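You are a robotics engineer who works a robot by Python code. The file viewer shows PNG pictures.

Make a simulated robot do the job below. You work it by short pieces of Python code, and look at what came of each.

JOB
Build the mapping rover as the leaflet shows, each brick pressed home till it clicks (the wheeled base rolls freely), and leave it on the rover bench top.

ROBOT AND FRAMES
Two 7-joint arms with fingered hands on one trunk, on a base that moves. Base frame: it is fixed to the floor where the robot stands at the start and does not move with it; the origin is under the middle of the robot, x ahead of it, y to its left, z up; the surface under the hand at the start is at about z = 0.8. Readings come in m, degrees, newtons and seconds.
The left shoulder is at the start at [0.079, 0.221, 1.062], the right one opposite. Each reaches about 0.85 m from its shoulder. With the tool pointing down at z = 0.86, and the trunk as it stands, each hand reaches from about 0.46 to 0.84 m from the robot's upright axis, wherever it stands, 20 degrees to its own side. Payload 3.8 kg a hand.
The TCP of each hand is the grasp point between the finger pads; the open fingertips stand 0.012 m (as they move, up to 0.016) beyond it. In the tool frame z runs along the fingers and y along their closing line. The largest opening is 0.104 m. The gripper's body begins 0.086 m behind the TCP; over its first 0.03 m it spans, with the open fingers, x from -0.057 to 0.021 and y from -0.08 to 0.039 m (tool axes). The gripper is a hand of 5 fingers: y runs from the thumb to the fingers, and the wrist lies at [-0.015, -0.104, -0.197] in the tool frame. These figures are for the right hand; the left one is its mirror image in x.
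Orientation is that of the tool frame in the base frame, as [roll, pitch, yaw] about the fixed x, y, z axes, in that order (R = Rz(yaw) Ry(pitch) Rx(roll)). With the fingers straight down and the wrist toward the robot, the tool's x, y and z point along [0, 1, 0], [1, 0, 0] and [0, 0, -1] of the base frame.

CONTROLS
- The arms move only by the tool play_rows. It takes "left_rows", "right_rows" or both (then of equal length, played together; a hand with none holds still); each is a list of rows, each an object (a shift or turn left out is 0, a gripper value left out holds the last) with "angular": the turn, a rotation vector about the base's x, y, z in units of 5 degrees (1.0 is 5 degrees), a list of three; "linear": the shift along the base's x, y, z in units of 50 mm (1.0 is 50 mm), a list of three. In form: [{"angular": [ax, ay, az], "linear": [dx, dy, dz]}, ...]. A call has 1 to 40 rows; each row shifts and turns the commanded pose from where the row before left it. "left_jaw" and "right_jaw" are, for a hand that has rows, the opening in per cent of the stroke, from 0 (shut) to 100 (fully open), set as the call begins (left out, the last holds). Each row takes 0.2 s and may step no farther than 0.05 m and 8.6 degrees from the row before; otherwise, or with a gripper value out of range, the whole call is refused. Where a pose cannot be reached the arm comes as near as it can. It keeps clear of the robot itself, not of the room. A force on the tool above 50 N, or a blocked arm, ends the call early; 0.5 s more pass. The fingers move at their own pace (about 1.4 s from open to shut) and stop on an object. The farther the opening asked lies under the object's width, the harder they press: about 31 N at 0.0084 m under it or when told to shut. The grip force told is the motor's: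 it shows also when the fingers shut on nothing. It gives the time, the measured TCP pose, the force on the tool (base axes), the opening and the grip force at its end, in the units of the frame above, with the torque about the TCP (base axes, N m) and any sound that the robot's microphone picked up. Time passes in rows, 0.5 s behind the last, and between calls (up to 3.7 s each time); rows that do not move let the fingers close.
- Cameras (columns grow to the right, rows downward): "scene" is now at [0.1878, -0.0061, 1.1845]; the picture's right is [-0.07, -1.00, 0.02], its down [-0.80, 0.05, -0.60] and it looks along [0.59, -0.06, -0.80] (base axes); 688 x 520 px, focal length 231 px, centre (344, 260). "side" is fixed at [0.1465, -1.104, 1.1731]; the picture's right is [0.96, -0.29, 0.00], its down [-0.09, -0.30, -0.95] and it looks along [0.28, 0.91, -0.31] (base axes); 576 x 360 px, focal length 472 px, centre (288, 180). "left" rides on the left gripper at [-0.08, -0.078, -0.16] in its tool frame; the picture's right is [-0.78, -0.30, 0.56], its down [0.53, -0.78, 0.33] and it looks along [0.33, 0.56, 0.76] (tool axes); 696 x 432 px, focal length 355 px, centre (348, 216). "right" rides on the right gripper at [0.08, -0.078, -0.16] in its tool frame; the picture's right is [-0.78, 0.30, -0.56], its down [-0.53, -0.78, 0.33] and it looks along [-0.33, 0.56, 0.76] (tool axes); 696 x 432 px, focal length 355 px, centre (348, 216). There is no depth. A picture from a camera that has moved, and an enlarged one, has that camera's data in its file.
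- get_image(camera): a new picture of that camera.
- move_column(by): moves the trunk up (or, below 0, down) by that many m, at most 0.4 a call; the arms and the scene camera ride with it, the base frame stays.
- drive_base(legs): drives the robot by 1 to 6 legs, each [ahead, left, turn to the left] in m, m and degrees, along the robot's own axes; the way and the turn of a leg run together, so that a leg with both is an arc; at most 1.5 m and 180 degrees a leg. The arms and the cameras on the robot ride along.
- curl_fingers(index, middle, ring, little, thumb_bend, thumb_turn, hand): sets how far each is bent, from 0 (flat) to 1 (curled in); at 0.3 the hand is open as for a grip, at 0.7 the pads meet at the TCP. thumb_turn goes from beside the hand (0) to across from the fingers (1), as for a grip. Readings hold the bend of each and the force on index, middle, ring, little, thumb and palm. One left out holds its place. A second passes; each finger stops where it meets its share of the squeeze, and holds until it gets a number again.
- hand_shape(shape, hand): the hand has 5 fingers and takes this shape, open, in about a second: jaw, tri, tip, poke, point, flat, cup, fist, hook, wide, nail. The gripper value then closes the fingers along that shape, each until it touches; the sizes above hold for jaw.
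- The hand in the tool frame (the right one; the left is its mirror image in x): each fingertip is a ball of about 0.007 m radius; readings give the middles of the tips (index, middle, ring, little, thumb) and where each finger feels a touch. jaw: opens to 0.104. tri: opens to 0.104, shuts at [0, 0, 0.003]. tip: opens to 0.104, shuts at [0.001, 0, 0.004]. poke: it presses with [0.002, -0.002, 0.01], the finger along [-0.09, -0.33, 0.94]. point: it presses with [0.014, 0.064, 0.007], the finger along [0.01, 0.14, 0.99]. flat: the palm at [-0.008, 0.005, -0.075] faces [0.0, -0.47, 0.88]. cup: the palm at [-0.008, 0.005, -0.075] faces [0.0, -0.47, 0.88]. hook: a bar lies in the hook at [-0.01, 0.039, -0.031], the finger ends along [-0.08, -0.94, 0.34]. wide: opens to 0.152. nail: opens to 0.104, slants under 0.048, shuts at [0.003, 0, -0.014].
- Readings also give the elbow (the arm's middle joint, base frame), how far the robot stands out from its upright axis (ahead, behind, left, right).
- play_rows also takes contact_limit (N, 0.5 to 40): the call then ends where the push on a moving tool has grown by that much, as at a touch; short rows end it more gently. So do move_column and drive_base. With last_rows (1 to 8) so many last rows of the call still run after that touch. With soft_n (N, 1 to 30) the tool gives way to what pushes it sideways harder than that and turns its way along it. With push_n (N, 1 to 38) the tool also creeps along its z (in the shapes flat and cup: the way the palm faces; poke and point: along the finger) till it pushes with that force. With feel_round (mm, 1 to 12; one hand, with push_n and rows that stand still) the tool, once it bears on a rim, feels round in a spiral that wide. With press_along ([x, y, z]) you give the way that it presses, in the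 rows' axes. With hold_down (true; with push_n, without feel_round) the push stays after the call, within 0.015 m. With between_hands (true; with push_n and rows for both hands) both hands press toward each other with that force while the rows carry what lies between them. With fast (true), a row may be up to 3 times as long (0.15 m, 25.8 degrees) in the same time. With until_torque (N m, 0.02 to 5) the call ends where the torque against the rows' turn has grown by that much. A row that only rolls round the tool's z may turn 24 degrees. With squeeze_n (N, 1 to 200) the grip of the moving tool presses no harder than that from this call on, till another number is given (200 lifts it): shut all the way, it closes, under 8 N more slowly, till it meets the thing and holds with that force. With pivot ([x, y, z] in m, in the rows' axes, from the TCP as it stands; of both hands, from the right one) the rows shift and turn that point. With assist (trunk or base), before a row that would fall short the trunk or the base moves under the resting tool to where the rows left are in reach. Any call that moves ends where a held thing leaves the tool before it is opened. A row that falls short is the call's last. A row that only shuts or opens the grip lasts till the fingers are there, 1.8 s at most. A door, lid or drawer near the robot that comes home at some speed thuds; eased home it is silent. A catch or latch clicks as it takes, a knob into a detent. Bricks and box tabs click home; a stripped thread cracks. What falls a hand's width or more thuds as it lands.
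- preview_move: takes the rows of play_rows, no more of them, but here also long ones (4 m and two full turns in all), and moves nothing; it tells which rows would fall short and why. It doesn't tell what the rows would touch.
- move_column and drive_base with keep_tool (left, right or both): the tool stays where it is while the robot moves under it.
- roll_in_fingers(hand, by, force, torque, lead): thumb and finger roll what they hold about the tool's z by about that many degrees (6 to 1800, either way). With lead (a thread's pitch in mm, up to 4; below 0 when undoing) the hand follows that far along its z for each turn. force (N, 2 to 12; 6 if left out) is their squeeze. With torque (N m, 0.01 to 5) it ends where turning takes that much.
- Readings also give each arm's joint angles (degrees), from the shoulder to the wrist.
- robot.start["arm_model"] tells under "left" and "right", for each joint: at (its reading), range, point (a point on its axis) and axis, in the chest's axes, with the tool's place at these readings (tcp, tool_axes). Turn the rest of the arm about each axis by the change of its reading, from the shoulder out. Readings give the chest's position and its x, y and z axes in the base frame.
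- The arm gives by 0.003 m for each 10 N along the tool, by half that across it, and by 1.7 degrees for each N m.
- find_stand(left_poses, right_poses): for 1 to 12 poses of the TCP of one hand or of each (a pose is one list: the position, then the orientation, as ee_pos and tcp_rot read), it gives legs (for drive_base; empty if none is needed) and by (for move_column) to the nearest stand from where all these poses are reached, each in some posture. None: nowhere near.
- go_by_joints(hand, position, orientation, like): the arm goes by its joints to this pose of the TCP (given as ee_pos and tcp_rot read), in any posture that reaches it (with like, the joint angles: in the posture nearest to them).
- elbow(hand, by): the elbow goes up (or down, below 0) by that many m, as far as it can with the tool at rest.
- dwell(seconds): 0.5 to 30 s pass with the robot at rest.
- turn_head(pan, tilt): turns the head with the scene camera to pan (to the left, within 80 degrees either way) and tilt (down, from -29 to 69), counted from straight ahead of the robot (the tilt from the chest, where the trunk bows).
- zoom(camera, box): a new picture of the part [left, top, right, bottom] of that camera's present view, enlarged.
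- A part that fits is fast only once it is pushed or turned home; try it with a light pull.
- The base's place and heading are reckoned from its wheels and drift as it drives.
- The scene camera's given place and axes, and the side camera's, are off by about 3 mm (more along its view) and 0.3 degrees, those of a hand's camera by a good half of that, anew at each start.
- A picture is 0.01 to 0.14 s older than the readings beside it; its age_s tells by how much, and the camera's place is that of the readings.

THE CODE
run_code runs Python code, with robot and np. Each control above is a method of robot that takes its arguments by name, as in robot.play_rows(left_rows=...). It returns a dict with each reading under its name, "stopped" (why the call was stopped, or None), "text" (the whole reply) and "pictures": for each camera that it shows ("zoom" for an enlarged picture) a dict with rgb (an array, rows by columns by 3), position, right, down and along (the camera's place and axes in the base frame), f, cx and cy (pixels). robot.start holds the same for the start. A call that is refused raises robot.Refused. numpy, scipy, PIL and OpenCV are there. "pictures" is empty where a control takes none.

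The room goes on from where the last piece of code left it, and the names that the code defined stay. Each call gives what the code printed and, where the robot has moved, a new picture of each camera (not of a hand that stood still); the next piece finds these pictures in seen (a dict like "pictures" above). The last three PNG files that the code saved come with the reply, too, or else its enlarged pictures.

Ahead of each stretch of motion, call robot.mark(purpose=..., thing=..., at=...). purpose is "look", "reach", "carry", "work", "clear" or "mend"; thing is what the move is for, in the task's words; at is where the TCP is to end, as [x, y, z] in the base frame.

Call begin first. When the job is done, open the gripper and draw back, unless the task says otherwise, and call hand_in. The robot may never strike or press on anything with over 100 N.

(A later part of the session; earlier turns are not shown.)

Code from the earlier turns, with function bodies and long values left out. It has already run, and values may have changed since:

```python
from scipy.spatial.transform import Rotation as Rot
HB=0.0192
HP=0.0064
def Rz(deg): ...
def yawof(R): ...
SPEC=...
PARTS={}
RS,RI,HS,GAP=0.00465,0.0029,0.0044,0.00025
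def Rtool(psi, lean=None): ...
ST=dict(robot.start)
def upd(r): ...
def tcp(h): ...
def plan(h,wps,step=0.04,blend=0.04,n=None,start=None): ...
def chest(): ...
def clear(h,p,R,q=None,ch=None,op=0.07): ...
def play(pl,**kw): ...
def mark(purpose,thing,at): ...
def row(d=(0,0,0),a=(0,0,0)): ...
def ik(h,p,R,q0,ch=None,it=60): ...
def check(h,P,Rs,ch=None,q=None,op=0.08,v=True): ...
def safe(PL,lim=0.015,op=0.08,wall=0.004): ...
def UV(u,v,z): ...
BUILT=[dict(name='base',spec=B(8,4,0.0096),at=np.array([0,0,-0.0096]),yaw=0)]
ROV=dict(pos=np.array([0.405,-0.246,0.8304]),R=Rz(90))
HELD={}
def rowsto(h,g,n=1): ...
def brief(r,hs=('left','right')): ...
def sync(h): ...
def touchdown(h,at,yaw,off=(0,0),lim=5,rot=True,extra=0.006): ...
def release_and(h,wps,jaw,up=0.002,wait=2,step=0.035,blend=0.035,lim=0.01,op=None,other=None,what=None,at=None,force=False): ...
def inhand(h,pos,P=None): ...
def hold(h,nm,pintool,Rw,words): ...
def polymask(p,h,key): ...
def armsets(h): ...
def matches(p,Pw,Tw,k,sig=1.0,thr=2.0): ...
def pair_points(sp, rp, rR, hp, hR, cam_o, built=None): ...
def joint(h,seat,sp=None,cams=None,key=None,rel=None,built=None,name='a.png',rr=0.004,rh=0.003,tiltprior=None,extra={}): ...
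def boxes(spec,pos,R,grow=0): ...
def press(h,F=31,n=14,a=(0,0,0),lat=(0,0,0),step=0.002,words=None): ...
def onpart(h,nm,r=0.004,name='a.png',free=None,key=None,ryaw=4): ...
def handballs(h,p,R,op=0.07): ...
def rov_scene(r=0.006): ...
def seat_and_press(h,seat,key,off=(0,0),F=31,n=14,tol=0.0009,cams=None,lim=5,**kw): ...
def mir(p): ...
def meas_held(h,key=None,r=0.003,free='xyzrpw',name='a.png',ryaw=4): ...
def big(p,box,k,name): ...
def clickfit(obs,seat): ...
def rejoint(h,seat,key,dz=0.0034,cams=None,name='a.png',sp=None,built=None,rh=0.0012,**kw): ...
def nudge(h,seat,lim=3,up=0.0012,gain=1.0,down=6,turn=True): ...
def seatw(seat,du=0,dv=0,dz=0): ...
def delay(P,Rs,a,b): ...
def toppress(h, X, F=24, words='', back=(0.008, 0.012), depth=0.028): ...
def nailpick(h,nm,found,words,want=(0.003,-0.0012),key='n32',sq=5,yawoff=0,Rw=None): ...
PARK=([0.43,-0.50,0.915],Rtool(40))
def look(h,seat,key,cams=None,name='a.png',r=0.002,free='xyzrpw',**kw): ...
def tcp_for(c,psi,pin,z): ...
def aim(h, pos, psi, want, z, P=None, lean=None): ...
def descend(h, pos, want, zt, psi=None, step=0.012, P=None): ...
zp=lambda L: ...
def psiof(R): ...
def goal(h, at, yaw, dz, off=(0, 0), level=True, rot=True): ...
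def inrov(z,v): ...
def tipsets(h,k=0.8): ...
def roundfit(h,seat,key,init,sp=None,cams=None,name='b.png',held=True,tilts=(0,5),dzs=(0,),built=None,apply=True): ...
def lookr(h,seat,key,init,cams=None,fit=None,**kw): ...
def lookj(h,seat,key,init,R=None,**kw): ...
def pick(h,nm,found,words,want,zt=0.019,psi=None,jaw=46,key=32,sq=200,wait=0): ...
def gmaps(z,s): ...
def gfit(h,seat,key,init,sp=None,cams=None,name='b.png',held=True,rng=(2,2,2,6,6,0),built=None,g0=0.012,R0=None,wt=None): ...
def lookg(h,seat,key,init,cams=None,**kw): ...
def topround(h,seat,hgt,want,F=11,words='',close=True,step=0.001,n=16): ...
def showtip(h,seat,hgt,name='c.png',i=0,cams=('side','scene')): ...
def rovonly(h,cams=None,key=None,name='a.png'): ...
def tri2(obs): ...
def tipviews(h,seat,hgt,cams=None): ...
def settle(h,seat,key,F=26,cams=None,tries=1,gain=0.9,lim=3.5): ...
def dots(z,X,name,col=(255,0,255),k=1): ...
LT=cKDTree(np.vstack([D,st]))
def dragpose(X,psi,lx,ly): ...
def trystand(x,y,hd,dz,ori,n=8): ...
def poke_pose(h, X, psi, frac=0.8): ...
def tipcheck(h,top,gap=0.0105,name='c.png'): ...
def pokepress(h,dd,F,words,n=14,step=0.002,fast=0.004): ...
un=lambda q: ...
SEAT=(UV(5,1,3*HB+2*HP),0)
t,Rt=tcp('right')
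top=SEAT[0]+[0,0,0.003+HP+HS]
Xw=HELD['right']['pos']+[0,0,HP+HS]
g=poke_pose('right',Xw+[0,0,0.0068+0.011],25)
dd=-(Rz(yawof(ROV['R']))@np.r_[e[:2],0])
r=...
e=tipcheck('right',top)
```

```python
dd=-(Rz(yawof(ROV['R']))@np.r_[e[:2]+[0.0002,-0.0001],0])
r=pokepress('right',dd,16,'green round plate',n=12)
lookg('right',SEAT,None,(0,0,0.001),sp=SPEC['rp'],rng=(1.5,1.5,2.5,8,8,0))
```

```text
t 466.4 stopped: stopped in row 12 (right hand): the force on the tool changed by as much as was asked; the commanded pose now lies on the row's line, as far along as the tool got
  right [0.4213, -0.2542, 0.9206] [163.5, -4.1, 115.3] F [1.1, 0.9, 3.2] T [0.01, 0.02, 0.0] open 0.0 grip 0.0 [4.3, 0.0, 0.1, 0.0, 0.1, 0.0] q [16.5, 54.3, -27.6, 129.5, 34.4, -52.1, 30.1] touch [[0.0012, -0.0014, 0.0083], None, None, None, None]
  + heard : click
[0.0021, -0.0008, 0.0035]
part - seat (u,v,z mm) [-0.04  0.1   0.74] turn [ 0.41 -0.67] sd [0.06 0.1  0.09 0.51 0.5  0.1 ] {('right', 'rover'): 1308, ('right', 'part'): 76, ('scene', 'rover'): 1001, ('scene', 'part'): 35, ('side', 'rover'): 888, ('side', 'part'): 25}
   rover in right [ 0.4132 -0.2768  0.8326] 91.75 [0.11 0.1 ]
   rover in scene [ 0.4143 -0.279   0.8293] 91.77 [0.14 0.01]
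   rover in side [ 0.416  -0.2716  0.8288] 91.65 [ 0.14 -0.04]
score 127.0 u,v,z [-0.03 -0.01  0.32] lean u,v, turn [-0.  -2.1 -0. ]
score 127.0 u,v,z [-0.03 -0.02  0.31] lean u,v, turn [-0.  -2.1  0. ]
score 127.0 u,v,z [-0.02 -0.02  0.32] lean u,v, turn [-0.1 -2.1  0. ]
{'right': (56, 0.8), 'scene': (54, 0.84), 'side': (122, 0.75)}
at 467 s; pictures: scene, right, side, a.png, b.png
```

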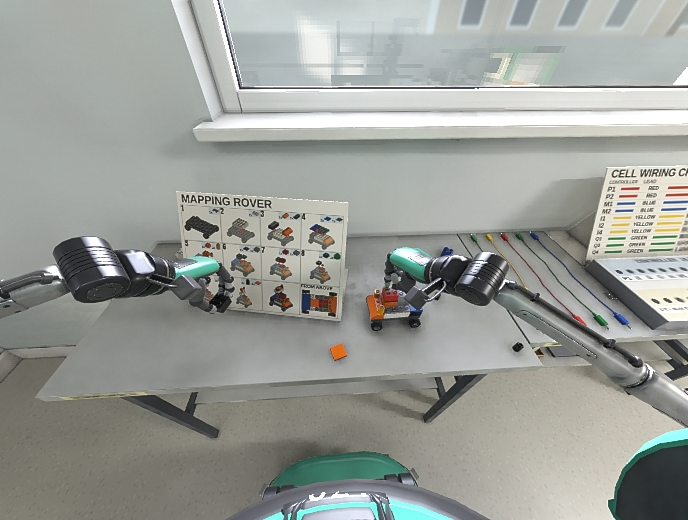

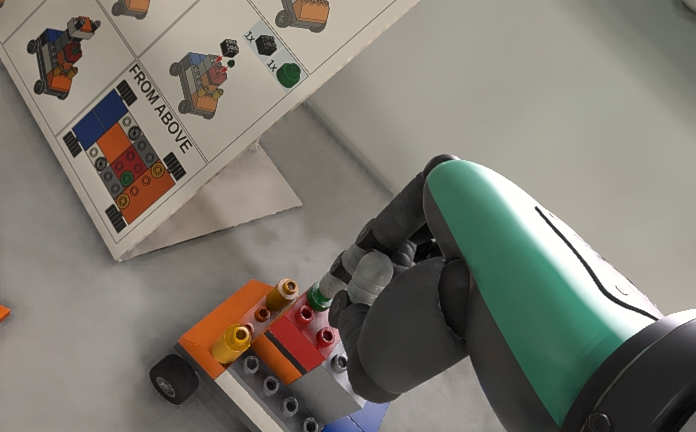

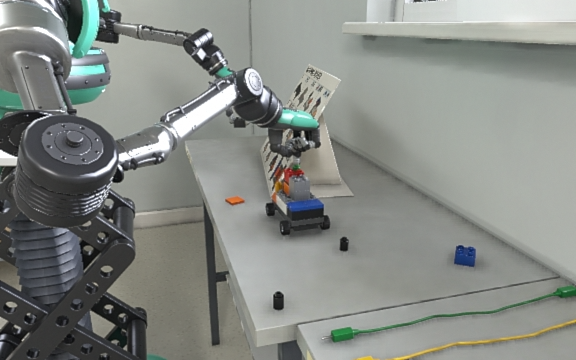

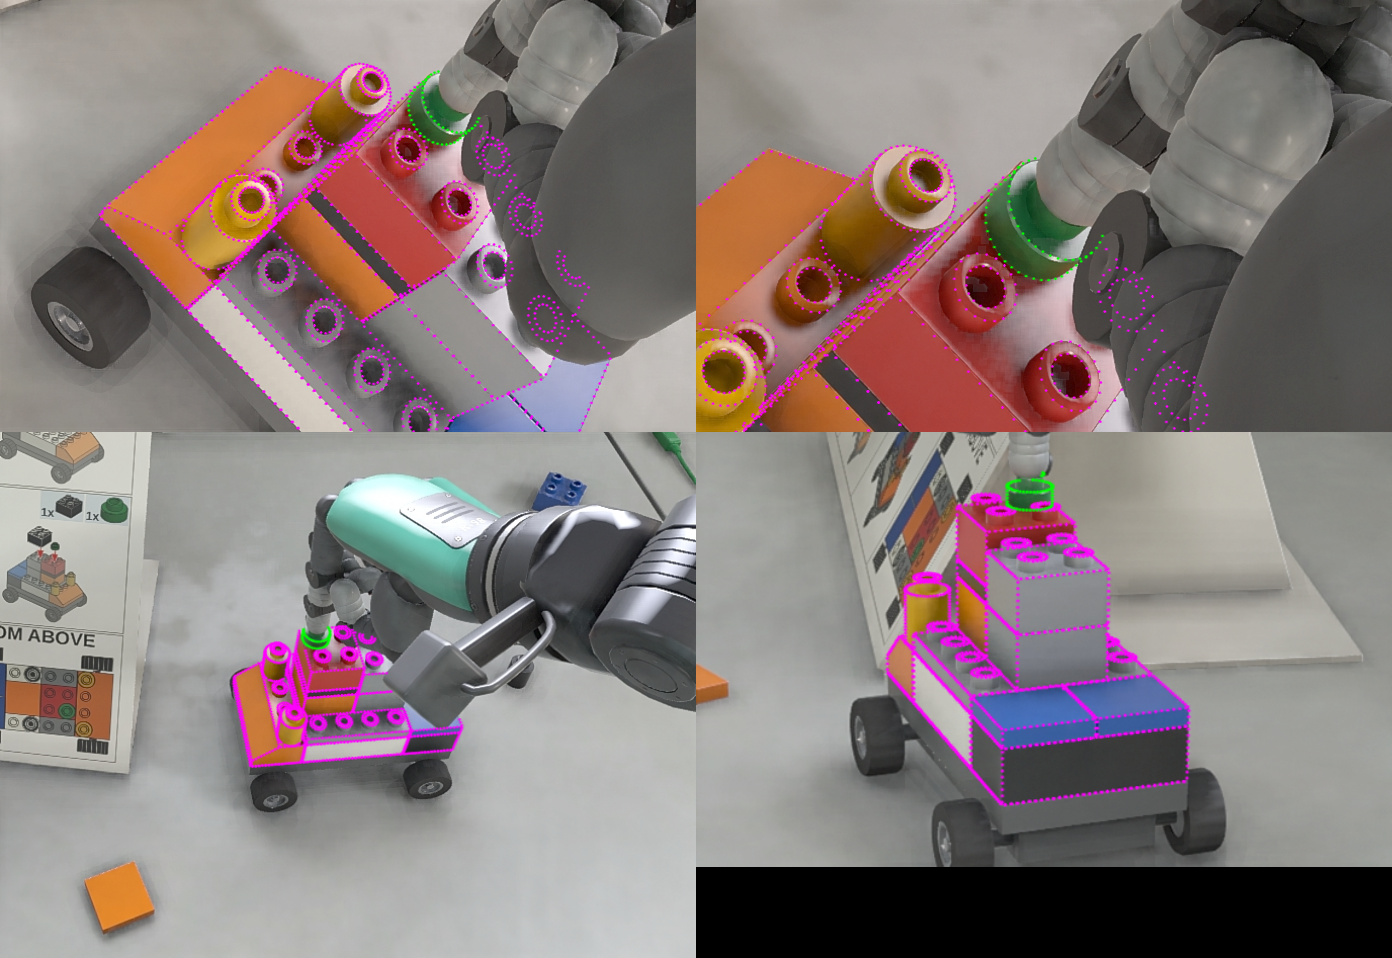

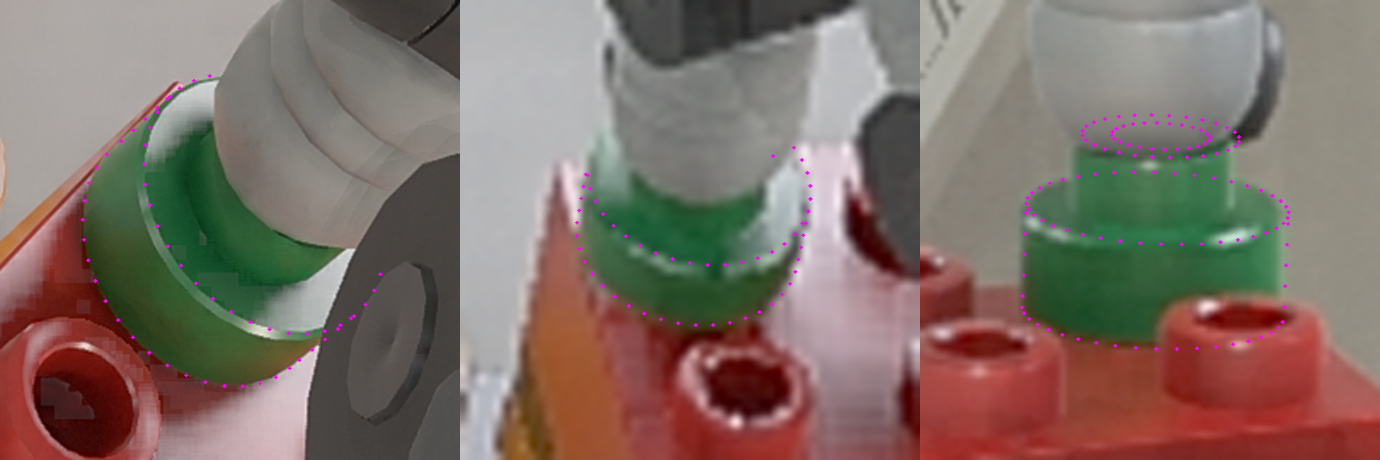

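```python
BUILT.append(dict(name='green',spec=SPEC['rp'],at=SEAT[0].copy(),yaw=0))
SEAT=(UV(2.5,1.5,3*HB+HP),-90)
meas_held('left',32,r=0.002,name='c.png')
t,Rt=tcp('right');g=goal('left',*SEAT,0.009,(-0.003,0));print(g[0],psiof(g[1]))
wl=[(np.array([0.372,-0.13,0.947]),Rtool(-10)),(np.r_[g[0][:2]+[-0.012,0],0.947],g[1]),(np.r_[g[0][:2],0.935],g[1]),g]
wr=[(t+[0,0,0.025],Rt),(np.array([0.425,-0.38,0.94]),Rtool(35)),PARK]
Pl=plan('left',wl,0.035,0.025);Pr=plan('right',wr,0.04,0.02);print(len(Pl[0]),len(Pr[0]))
Pl=delay(*Pl,2,0);Pr=delay(*Pr,0,len(Pl[0])-len(Pr[0]));PL=dict(left=Pl,right=Pr)
if safe(PL,lim=0.02,op=0.04):
    mark('carry','black 2x2 brick',g[0]);r=play(PL);brief(r);look('left',SEAT,32)
```

```text
held [0.3824 0.1207 0.9178] yaw -19.33 tilt [-0.41 -0.81] in tool [ 1.6 -2.1 18.4] inl 0.37 sd [0.18 0.1  0.27 0.2  0.24 0.19]
[ 0.4162 -0.2969  0.9241] 3.0761992667310305
17 10
left rows 18 leaf (0.055, 1, 12) wall (0.288, 5) sill 0.263 ikerr 0.0002 q [ 74.  -7. -82.  82.  30. -94.  86.]
right rows 18 leaf (0.075, 0, 0) wall (0.266, 9) sill 0.238 ikerr 0.0 q [ 15.  79. -16. 100.  98. -54. -34.]
hand gap 0.061
['every row is in reach']
SAFE
t 470.6 stopped: None
  left [0.417, -0.2969, 0.9235] [-179.8, 0.7, 92.9] F [-0.2, 0.3, 0.2] T [-0.03, 0.0, 0.01] open 0.0217 grip 31.6 [17.8, 11.5, 0.0, 0.0, 28.5, 0.0] q [78.7, -6.2, -87.3, 82.1, 36.3, -91.1, 89.3] touch [[-0.0041, 0.0148, 0.0041], [0.0084, 0.0144, 0.0053], None, None, [-0.0003, -0.0171, 0.0029]]
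  right [0.4304, -0.5006, 0.9148] [-179.2, -0.1, 130.0] F [-0.5, -0.4, -0.3] T [0.02, 0.02, -0.03] open 0.0 grip 0.0 [0.0, 0.1, 0.0, 0.0, 0.1, 0.1] q [15.6, 78.2, -15.6, 100.3, 96.3, -55.4, -32.6] touch None
alone: inl 0.39 [0.94 0.52]
part - seat (u,v,z mm) [-3.08 -1.79  8.93] turn [1.5  0.21 6.35] sd [0.06 0.08 0.07 0.18 0.12 0.11] {('left', 'rover'): 1387, ('left', 'part'): 216, ('scene', 'rover'): 1135, ('scene', 'part'): 52, ('side', 'rover'): 772, ('side', 'part'): 77}
   rover in left [ 0.4112 -0.2773  0.8332] 91.85 [0.2  0.27]
   rover in scene [ 0.4145 -0.2793  0.829 ] 91.78 [ 0.16 -0.06]
   rover in side [ 0.4158 -0.2725  0.8291] 91.68 [ 0.16 -0.01]
   in tool [ 2.8 -2.4 17.8]
at 471 s; pictures: scene, right, left, side, c.png, a.png
```

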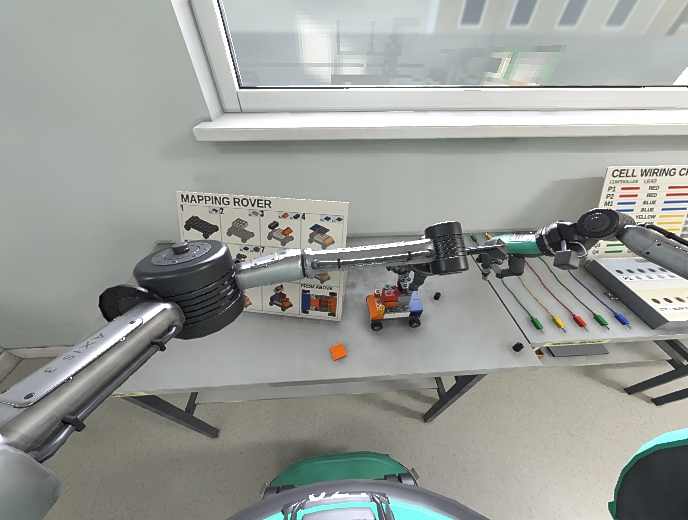

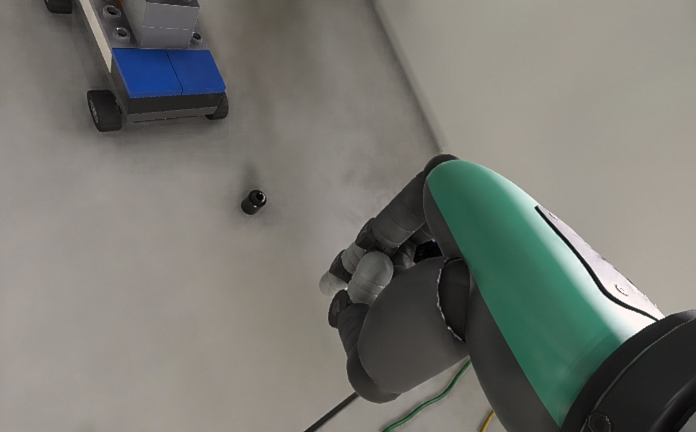

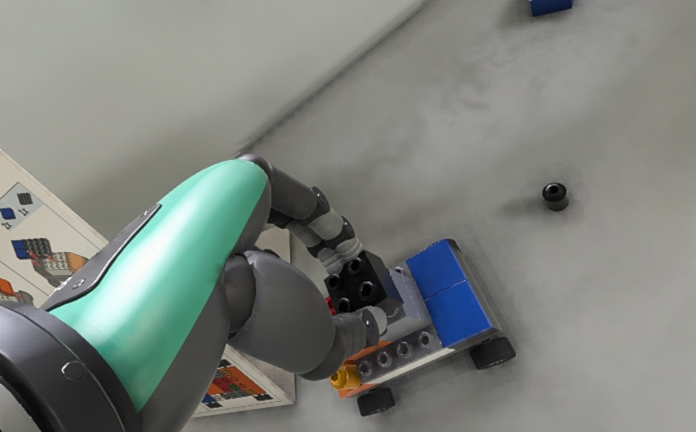

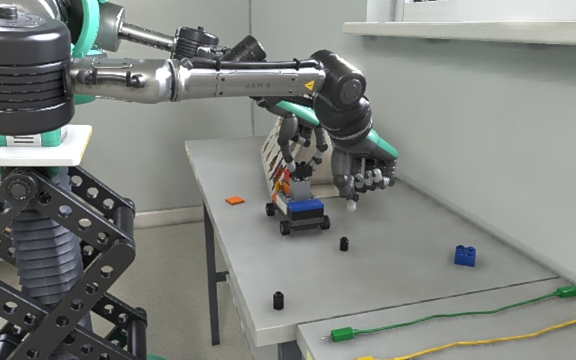

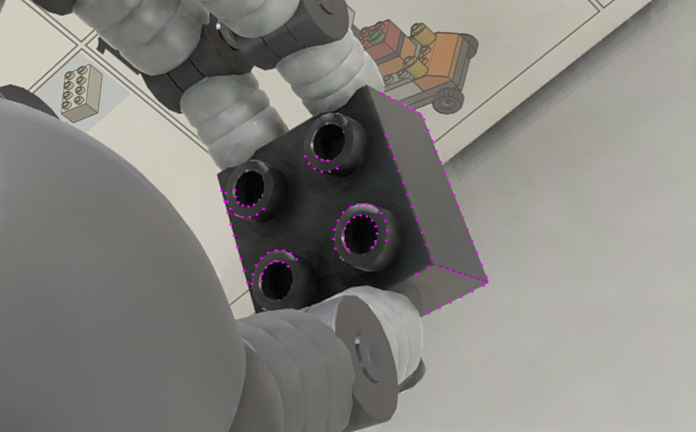

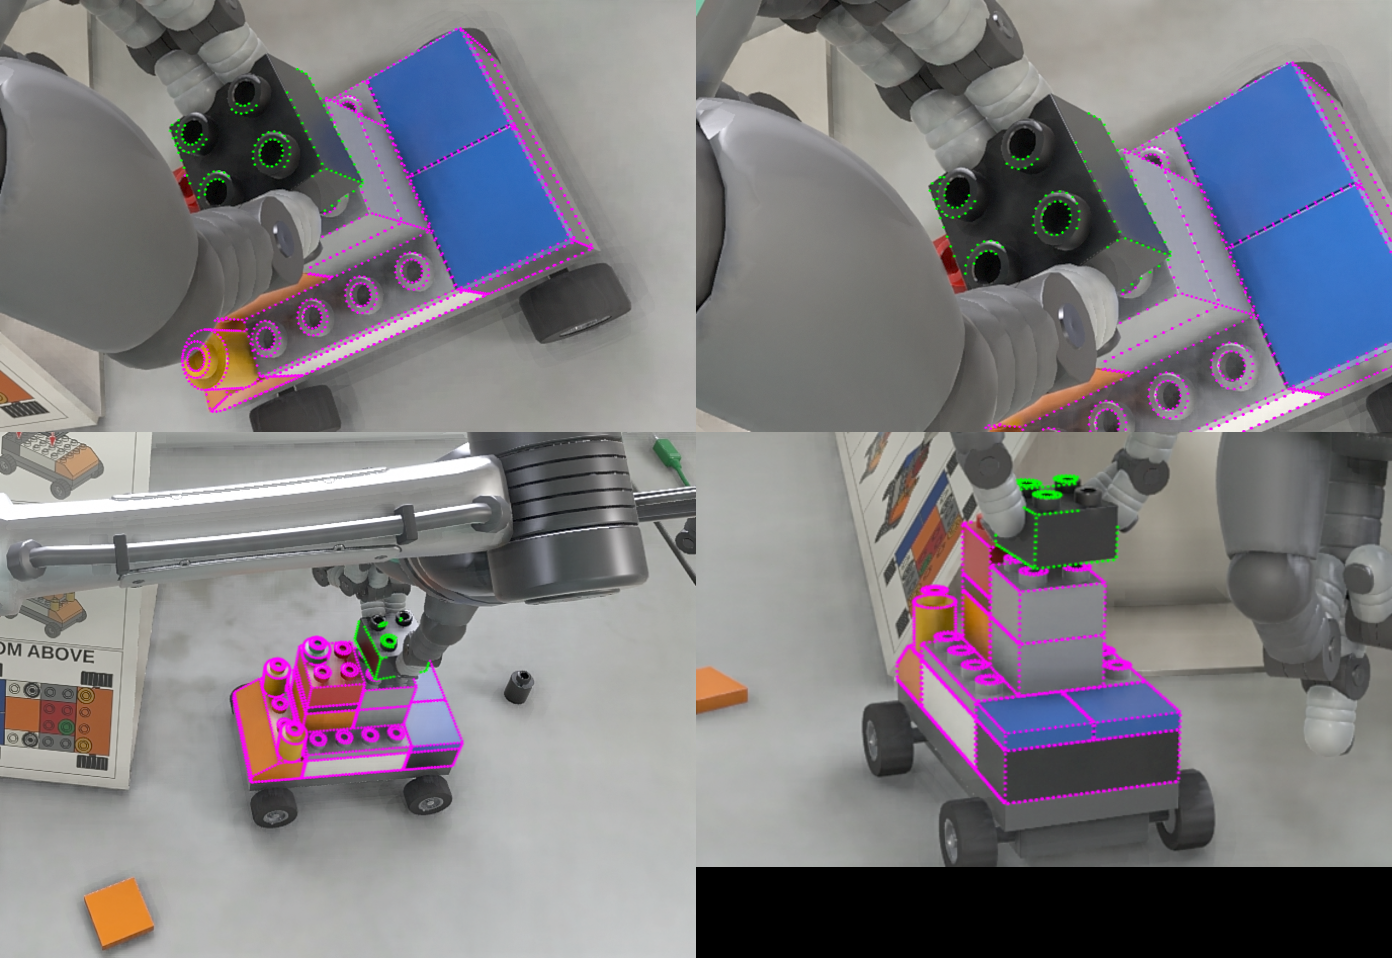

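```python
print(ST['left_fingertips'])
ROV['R']=Rz(yawof(ROV['R']));g=goal('left',*SEAT,0.0072,(-0.0012,0))
mark('carry','black 2x2 brick',g[0]);r=upd(robot.play_rows(left_rows=rowsto('left',g,3)));brief(r,['left']);print(r['left_fingertips'])
look('left',SEAT,32)
```

```text
[[-0.0045, 0.019, 0.0035], [0.0088, 0.0168, 0.0033], [0.0243, -0.0037, -0.0649], [0.0368, -0.0053, -0.0699], [0.0007, -0.0217, 0.0025]]
t 471.7 stopped: None
  left [0.4133, -0.297, 0.9228] [178.4, 0.6, 86.9] F [-0.3, 0.1, -0.5] T [0.02, 0.0, -0.01] open 0.0221 grip 31.2 [17.8, 13.8, 0.1, 0.0, 29.9, 0.0] q [78.8, -3.8, -88.4, 85.9, 35.0, -88.1, 86.2] touch [[-0.004, 0.015, 0.0041], [0.0069, 0.014, 0.0046], None, None, [0.0019, -0.0165, 0.0017]]
[[-0.0045, 0.019, 0.0035], [0.0074, 0.0166, 0.0029], [0.0243, -0.0037, -0.0649], [0.0368, -0.0053, -0.0699], [0.0006, -0.021, 0.0021]]
alone: inl 0.41 [-0.11  0.08]
part - seat (u,v,z mm) [-1.6   0.8   7.57] turn [ 0.12 -0.12 -2.9 ] sd [0.06 0.08 0.07 0.18 0.13 0.11] {('left', 'rover'): 1359, ('left', 'part'): 210, ('scene', 'rover'): 1137, ('scene', 'part'): 64, ('side', 'rover'): 757, ('side', 'part'): 86}
   rover in left [ 0.4112 -0.2771  0.8324] 91.71 [0.34 0.28]
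   rover in scene [ 0.4145 -0.2792  0.8291] 91.75 [0.18 0.  ]
   rover in side [ 0.4159 -0.2722  0.8289] 91.67 [ 0.08 -0.  ]
   in tool [ 3.5 -2.8 17.9]
at 472 s; pictures: scene, left, side, a.png
```

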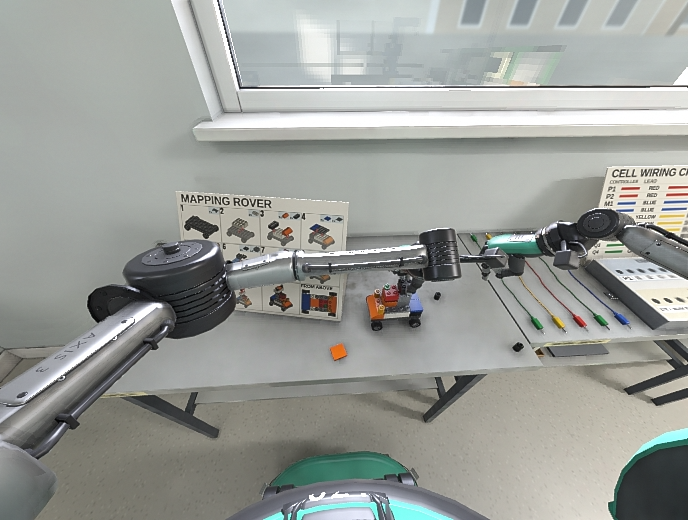

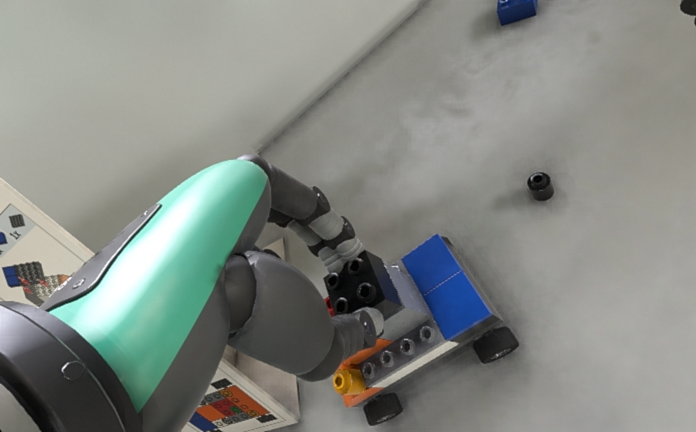

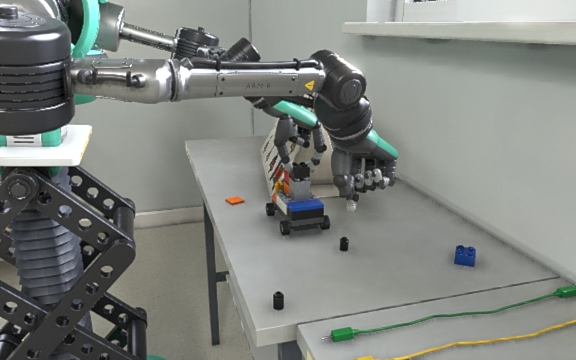

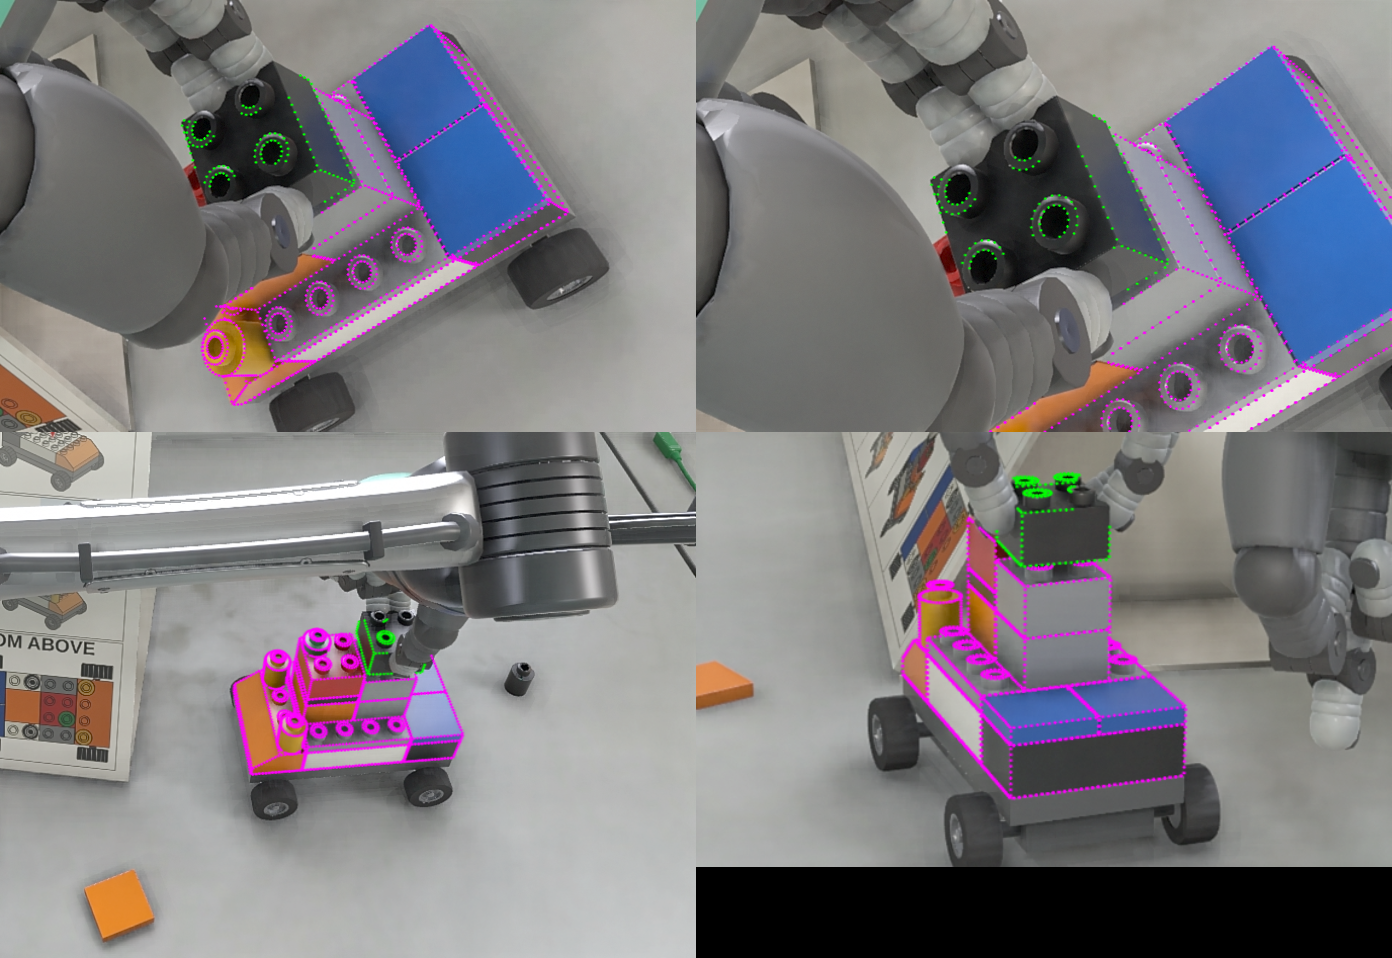

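```python
r=seat_and_press('left',SEAT,32,off=(-0.0004,0.0001),F=26,lim=4,tol=0.0007);print(ST['left_fingertips'])
```

```text
t 473.7 stopped: stopped in row 7 (left hand): the force on the tool changed by as much as was asked; the commanded pose now lies on the row's line, as far along as the tool got
  left [0.414, -0.2963, 0.9176] [178.0, 0.4, 89.9] F [-0.3, 0.3, 1.1] T [0.01, -0.02, 0.08] open 0.0212 grip 30.8 [17.0, 13.1, 0.0, 0.0, 30.2, 0.0] q [78.2, -4.8, -88.8, 84.7, 33.9, -89.7, 88.6] touch [[-0.0066, 0.0148, 0.0036], [0.0076, 0.0148, 0.0034], None, None, [0.0018, -0.0176, 0.0027]]
part - seat (u,v,z mm) [0.25 0.21 3.28] turn [-0.22 -0.78 -0.93] sd [0.06 0.08 0.07 0.18 0.13 0.11] {('left', 'rover'): 1351, ('left', 'part'): 213, ('scene', 'rover'): 1051, ('scene', 'part'): 28, ('side', 'rover'): 723, ('side', 'part'): 88}
   rover in left [ 0.4113 -0.2788  0.8314] 91.05 [0.34 0.21]
   rover in scene [ 0.4149 -0.2806  0.829 ] 91.09 [ 0.17 -0.03]
   rover in side [ 0.416  -0.2743  0.8292] 90.95 [0.13 0.01]
   in tool [ 3.4 -2.5 17.8]
t 476.5 stopped: stopped in row 11 (left hand): the force on the tool changed by as much as was asked; the commanded pose now lies on the row's line, as far along as the tool got
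  left [0.4152, -0.2984, 0.9147] [178.0, 1.0, 89.6] F [-0.5, 0.0, 3.2] T [-0.03, -0.03, 0.0] open 0.0216 grip 31.3 [16.8, 13.7, 0.0, 0.0, 30.1, 0.0] q [77.3, -4.7, -88.4, 84.6, 33.0, -89.0, 88.4] touch [[-0.0055, 0.0145, 0.0042], [0.01, 0.0151, 0.0029], None, None, [0.0021, -0.0165, 0.0017]]
  + heard : click
part - seat (u,v,z mm) [0.32 0.1  0.28] turn [-0.32 -0.35 -0.43] sd [0.07 0.08 0.07 0.18 0.13 0.12] {('left', 'rover'): 1319, ('left', 'part'): 193, ('scene', 'rover'): 1026, ('scene', 'part'): 48, ('side', 'rover'): 739, ('side', 'part'): 84}
   rover in left [ 0.4118 -0.2783  0.8329] 91.37 [0.24 0.19]
   rover in scene [ 0.4151 -0.2818  0.8291] 91.39 [ 0.14 -0.02]
   rover in side [ 0.4166 -0.2745  0.8287] 91.3 [ 0.16 -0.  ]
   in tool [ 4.  -2.2 17.5]
[[-0.0062, 0.0189, 0.0038], [0.0102, 0.0172, 0.003], [0.0243, -0.0037, -0.0649], [0.0368, -0.0053, -0.0699], [0.0017, -0.0206, 0.0019]]
at 477 s; pictures: scene, left, side, a.png, b.png
```

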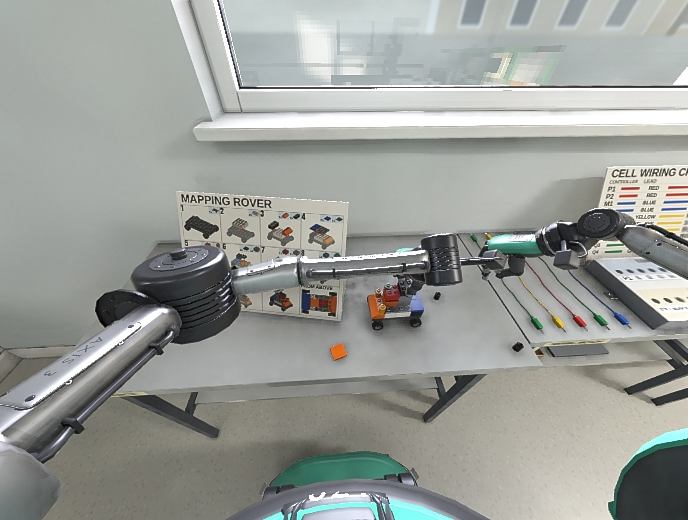

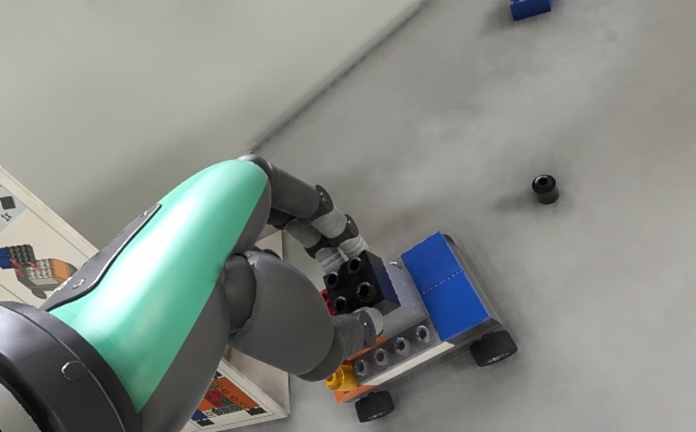

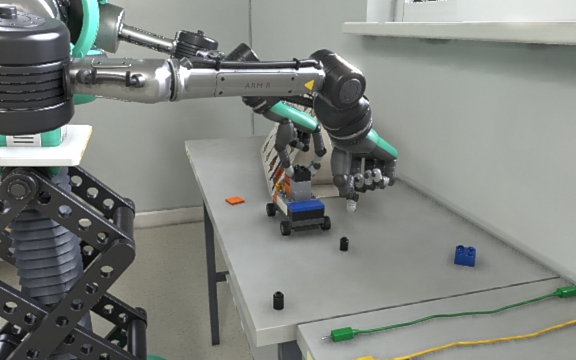

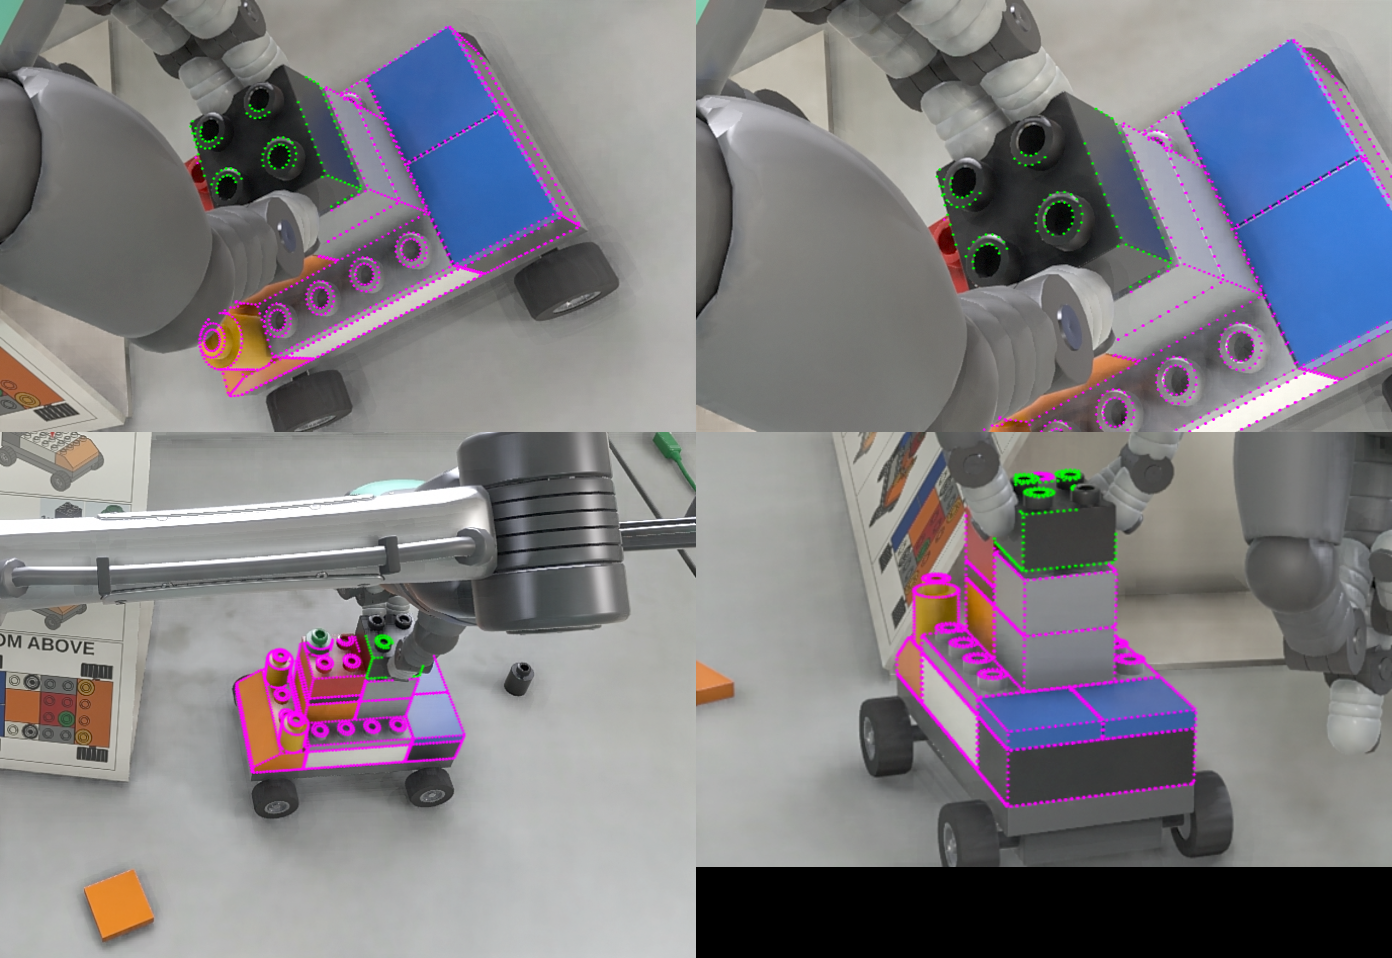

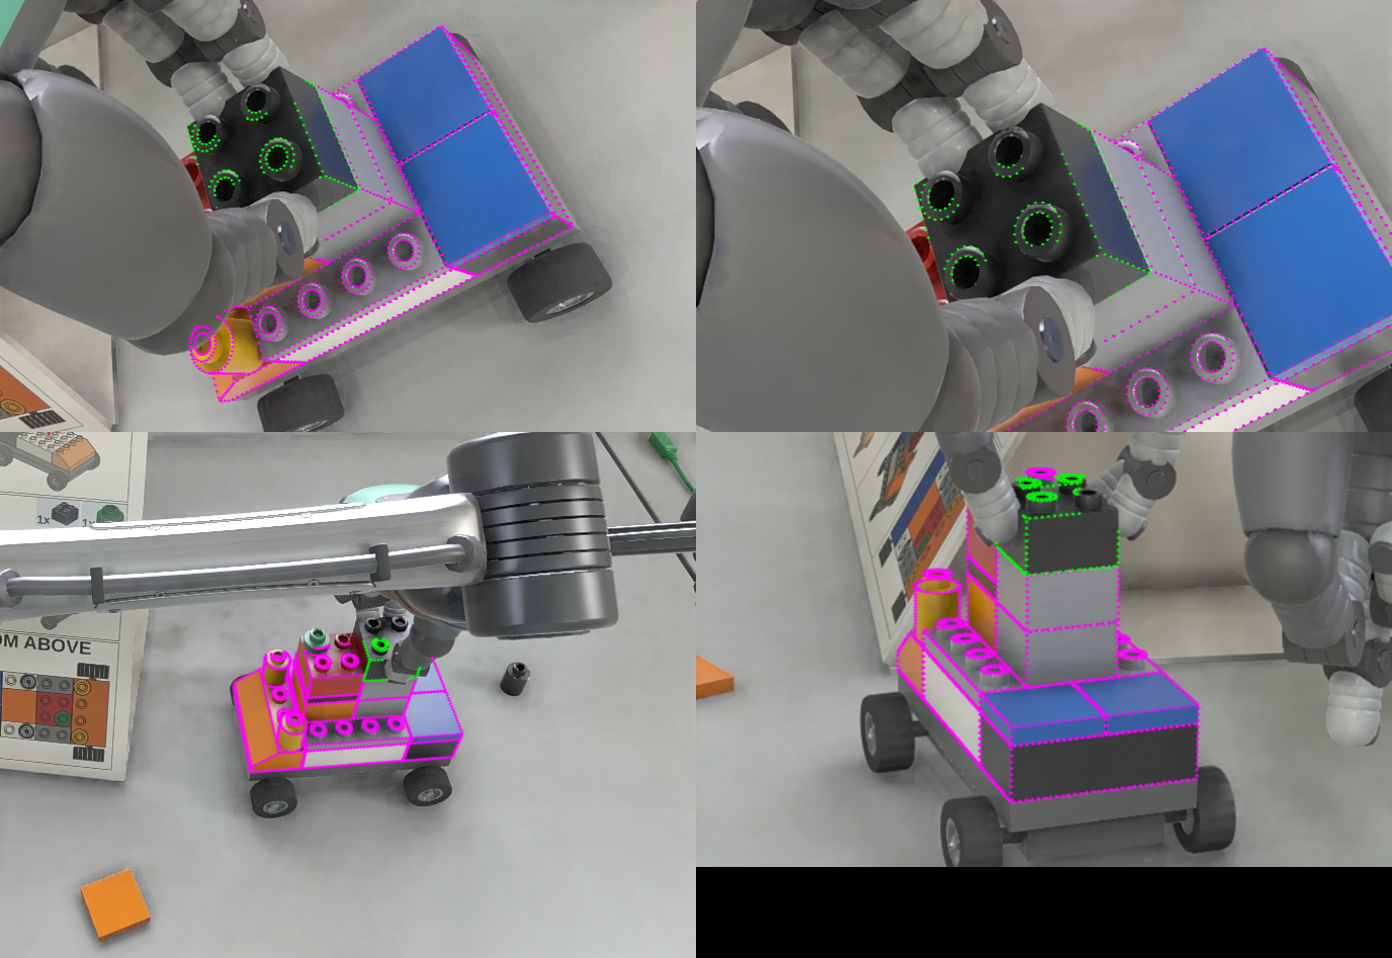

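```python
BUILT.append(dict(name='black22',spec=SPEC['b22'],at=SEAT[0].copy(),yaw=0))
print(chest())
C,CR=chest();W=PARTS['whiteC']['pos']
qs={'left':[64,74,-82,68,115,-34,-39],'right':ST['right_joint angles']}
for dx in(0.06,0.075,0.09,0.105):
    ch=(C+[dx,0,0],CR);print('--',dx)
    g=tcp_for(W,-12,(0.002,-0.001),0.819)
    P_,R_=plan('left',[(g[0]+[0,0,0.04],g[1]),g],0.03,0.02,start=(np.array([0.52,0.38,0.88]),Rtool(-12)))
    check('left',P_,R_,ch=ch,q=qs['left'],op=0.048)
```

```text
(array([-0.0476, -0.1208,  1.2011]), array([[ 0.996 , -0.0058,  0.0896],
       [ 0.0058,  1.    ,  0.0004],
       [-0.0896,  0.0001,  0.996 ]]))
-- 0.06
left rows 9 leaf (0.008, 14, 9) wall (0.025, 6) sill 0.149 ikerr 0.0036 q [ 75.  31. -73.   8. 111. -46. -53.]
-- 0.075
left rows 9 leaf (0.008, 14, 9) wall (0.025, 6) sill 0.149 ikerr 0.0002 q [ 71.  43. -76.  30. 108. -42. -40.]
-- 0.09
left rows 9 leaf (0.008, 14, 9) wall (0.025, 6) sill 0.149 ikerr 0.0002 q [ 70.  50. -78.  41. 106. -40. -34.]
-- 0.105
left rows 9 leaf (0.008, 14, 9) wall (0.025, 6) sill 0.149 ikerr 0.0002 q [ 69.  55. -78.  49. 104. -38. -30.]
at 477 s; pictures: none, as the robot has not moved
```

```python
ch=(C+[0.095,0,0],CR)
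def Rlean(psi,ax,ay): return Rtool(psi)@Rot.from_rotvec(np.radians([ax,ay,0])).as_matrix()
for ax,ay in[(0,0),(0,-5),(0,-8),(0,-12),(0,5),(-4,0),(4,0),(-4,-6),(4,-6)]:
    R=Rlean(-12,ax,ay);G=W+[0,0,0.015]-R@np.array([0.002,-0.001,0.004])
    P_,R_=plan('left',[(G+[0,0,0.04],R),(G,R)],0.03,0.02,start=(np.array([0.52,0.39,0.88]),R))
    print(ax,ay,'top leans',(-R[:2,2]).round(2),end=' ');check('left',P_,R_,ch=ch,q=qs['left'],op=0.048)
print(LT.data[LT.data[:,1]>0.235].round(3)[::25][:60])
```

```text
0 0 top leans [-0. -0.] left rows 9 leaf (0.008, 14, 9) wall (0.025, 6) sill 0.149 ikerr 0.0002 q [ 70.  52. -78.  44. 105. -40. -33.]
0 -5 top leans [0.02 0.09] left rows 9 leaf (0.024, 14, 8) wall (0.024, 6) sill 0.146 ikerr 0.0001 q [ 70.  48. -76.  34. 113. -45. -41.]
0 -8 top leans [0.03 0.14] left rows 9 leaf (0.033, 14, 9) wall (0.024, 6) sill 0.145 ikerr 0.0002 q [ 71.  44. -75.  26. 118. -49. -46.]
0 -12 top leans [0.04 0.2 ] left rows 9 leaf (0.046, 14, 9) wall (0.023, 6) sill 0.146 ikerr 0.004 q [ 73.  36. -73.   8. 123. -56. -55.]
0 5 top leans [-0.02 -0.09] left rows 9 leaf (-0.007, 14, 9) wall (0.026, 6) sill 0.143 ikerr 0.0002 q [ 70.  54. -80.  50.  96. -36. -24.]
-4 0 top leans [-0.07  0.01] left rows 9 leaf (0.011, 14, 9) wall (0.028, 6) sill 0.161 ikerr 0.0002 q [ 67.  55. -77.  48. 108. -35. -34.]
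4 0 top leans [ 0.07 -0.01] left rows 9 leaf (0.007, 14, 8) wall (0.022, 6) sill 0.136 ikerr 0.0002 q [ 72.  48. -79.  38. 103. -44. -33.]
-4 -6 top leans [-0.05  0.12] left rows 9 leaf (0.029, 14, 9) wall (0.027, 6) sill 0.158 ikerr 0.0002 q [ 68.  51. -75.  38. 118. -41. -44.]
4 -6 top leans [0.09 0.09] left rows 9 leaf (0.025, 14, 9) wall (0.022, 6) sill 0.133 ikerr 0.0002 q [ 73.  41. -76.  22. 113. -51. -44.]
[[0.468 0.245 0.8  ]
 [0.529 0.245 0.909]
 [0.526 0.256 0.9  ]
 [0.503 0.269 0.855]
 [0.48  0.243 0.8  ]
 [0.611 0.241 0.8  ]]
at 477 s; pictures: none, as the robot has not moved
```

```python
def p6(p,R): return [*map(float,p),*map(float,Rot.from_matrix(R).as_euler('xyz',degrees=True))]
RW=Rlean(-12,0,-5);GW=W+[0,0,0.015]-RW@np.array([0.002,-0.001,0.004])
S9=seatw((UV(2.5,1.5,4*HB+HP),0));OT=PARTS['otile']['pos']
LP=[(GW,RW),(S9+[0,0,0.019],Rlean(-88.6,0,-5)),(OT+[0,0,-0.005],Rtool(-71.5)),(S9+[0,0,0.014],Rtool(-88.6)),(S9+[0,0,0.06],Rtool(-88.6))]
RP=[(PARTS['blackr1']['pos']+[0,0,0.018],Rtool(70)),(seatw((UV(3,0,5*HB+HP),0))+[0,0,0.018],Rtool(91)),(PARTS['blackr2']['pos']+[0,0,0.018],Rtool(45)),(seatw((UV(3,3,5*HB+HP),0))+[0,0,0.018],Rtool(91))]
r=robot.find_stand(left_poses=[p6(*a) for a in LP],right_poses=[p6(*a) for a in RP]);print({k:r[k] for k in r if k in('legs','by')})
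for dx in(0,0.10):
    ch=(C+[dx,0,0],CR);print('--',dx)
    for h,L,q in(('left',LP[1:],[70,40,-80,110,70,-60,10]),('right',RP,ST['right_joint angles'])):
        for p,R in L:
            q_,e=ik(h,p,R,q,ch,it=200);print(h,p.round(3),round(psiof(R)),q_.round(0),round(e,4),clear(h,p,R,q_,ch,0.04))
print({k:ST[k] for k in ST if 'stand' in k or 'base' in k})
```

```text
{'legs': [[0.15, 0.075, 0.0]], 'by': -0.1}
-- 0
left [ 0.412 -0.294  0.933] -89 [ 76.   4. -76.  71.  89. -64. -27.] 0.0002 {'leaf': (np.float64(0.074), 13), 'wall': (np.float64(0.263), 13), 'sill': np.float64(0.196)}
left [ 0.315 -0.129  0.795] -72 [ 59.  42. -88. 114.  55. -44.   3.] 0.0001 {'leaf': (np.float64(0.043), 7), 'wall': (np.float64(0.378), 9), 'sill': np.float64(0.371)}
left [ 0.412 -0.294  0.928] -89 [ 76.   5. -78.  76.  84. -61. -25.] 0.0 {'leaf': (np.float64(0.087), 13), 'wall': (np.float64(0.28), 13), 'sill': np.float64(0.213)}
left [ 0.412 -0.294  0.974] -89 [ 80.   5. -75.  77.  86. -64. -23.] 0.0 {'leaf': (np.float64(0.106), 12), 'wall': (np.float64(0.28), 13), 'sill': np.float64(0.212)}
right [ 0.454 -0.415  0.818] 70 [ 33.  52. -30.  82.  90. -70. -64.] 0.0 {'leaf': (np.float64(0.212), 5), 'wall': (np.float64(0.238), 9), 'sill': np.float64(0.238)}
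right [ 0.436 -0.286  0.951] 91 [ 50.  44. -36.  95.  91. -89. -55.] 0.0 {'leaf': (np.float64(0.088), 6), 'wall': (np.float64(0.252), 13), 'sill': np.float64(0.184)}
right [ 0.297 -0.554  0.818] 45 [ 17. 104. -56. 105. 154. -26. -90.] 0.0001 {'leaf': (np.float64(0.373), 5), 'wall': (np.float64(0.398), 9), 'sill': np.float64(0.409)}
right [ 0.388 -0.287  0.951] 91 [ 43.  51. -33. 107.  93. -86. -51.] 0.0 {'leaf': (np.float64(0.116), 6), 'wall': (np.float64(0.3), 13), 'sill': np.float64(0.232)}
-- 0.1
left [ 0.412 -0.294  0.933] -89 [ 74.  11. -80.  96.  79. -61.  -8.] 0.0 {'leaf': (np.float64(0.074), 13), 'wall': (np.float64(0.263), 13), 'sill': np.float64(0.196)}
left [ 0.315 -0.129  0.795] -72 [ 52.  47. -92. 130.  35. -48.  19.] 0.0001 {'leaf': (np.float64(0.043), 7), 'wall': (np.float64(0.378), 9), 'sill': np.float64(0.371)}
left [ 0.412 -0.294  0.928] -89 [ 74.  12. -82.  99.  73. -60.  -5.] 0.0 {'leaf': (np.float64(0.087), 13), 'wall': (np.float64(0.28), 13), 'sill': np.float64(0.213)}
left [ 0.412 -0.294  0.974] -89 [ 78.  11. -79. 100.  77. -64.  -3.] 0.0 {'leaf': (np.float64(0.106), 12), 'wall': (np.float64(0.28), 13), 'sill': np.float64(0.212)}
right [ 0.454 -0.415  0.818] 70 [  8.  71. -21. 105.  99. -56. -61.] 0.0 {'leaf': (np.float64(0.212), 5), 'wall': (np.float64(0.238), 9), 'sill': np.float64(0.238)}
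right [ 0.436 -0.286  0.951] 91 [ 34.  58. -29. 119.  95. -81. -47.] 0.0 {'leaf': (np.float64(0.088), 6), 'wall': (np.float64(0.252), 13), 'sill': np.float64(0.184)}
right [ 0.297 -0.554  0.818] 45 [  42.  116.  -90.  117.  161.  -25. -107.] 0.0 {'leaf': (np.float64(0.373), 5), 'wall': (np.float64(0.398), 9), 'sill': np.float64(0.409)}
right [ 0.388 -0.287  0.951] 91 [ 25.  67. -23. 130.  98. -75. -45.] 0.0 {'leaf': (np.float64(0.116), 6), 'wall': (np.float64(0.3), 13), 'sill': np.float64(0.232)}
{'stands out': [0.528, 0.358, 0.334, 0.57]}
at 477 s; pictures: scene, side
```

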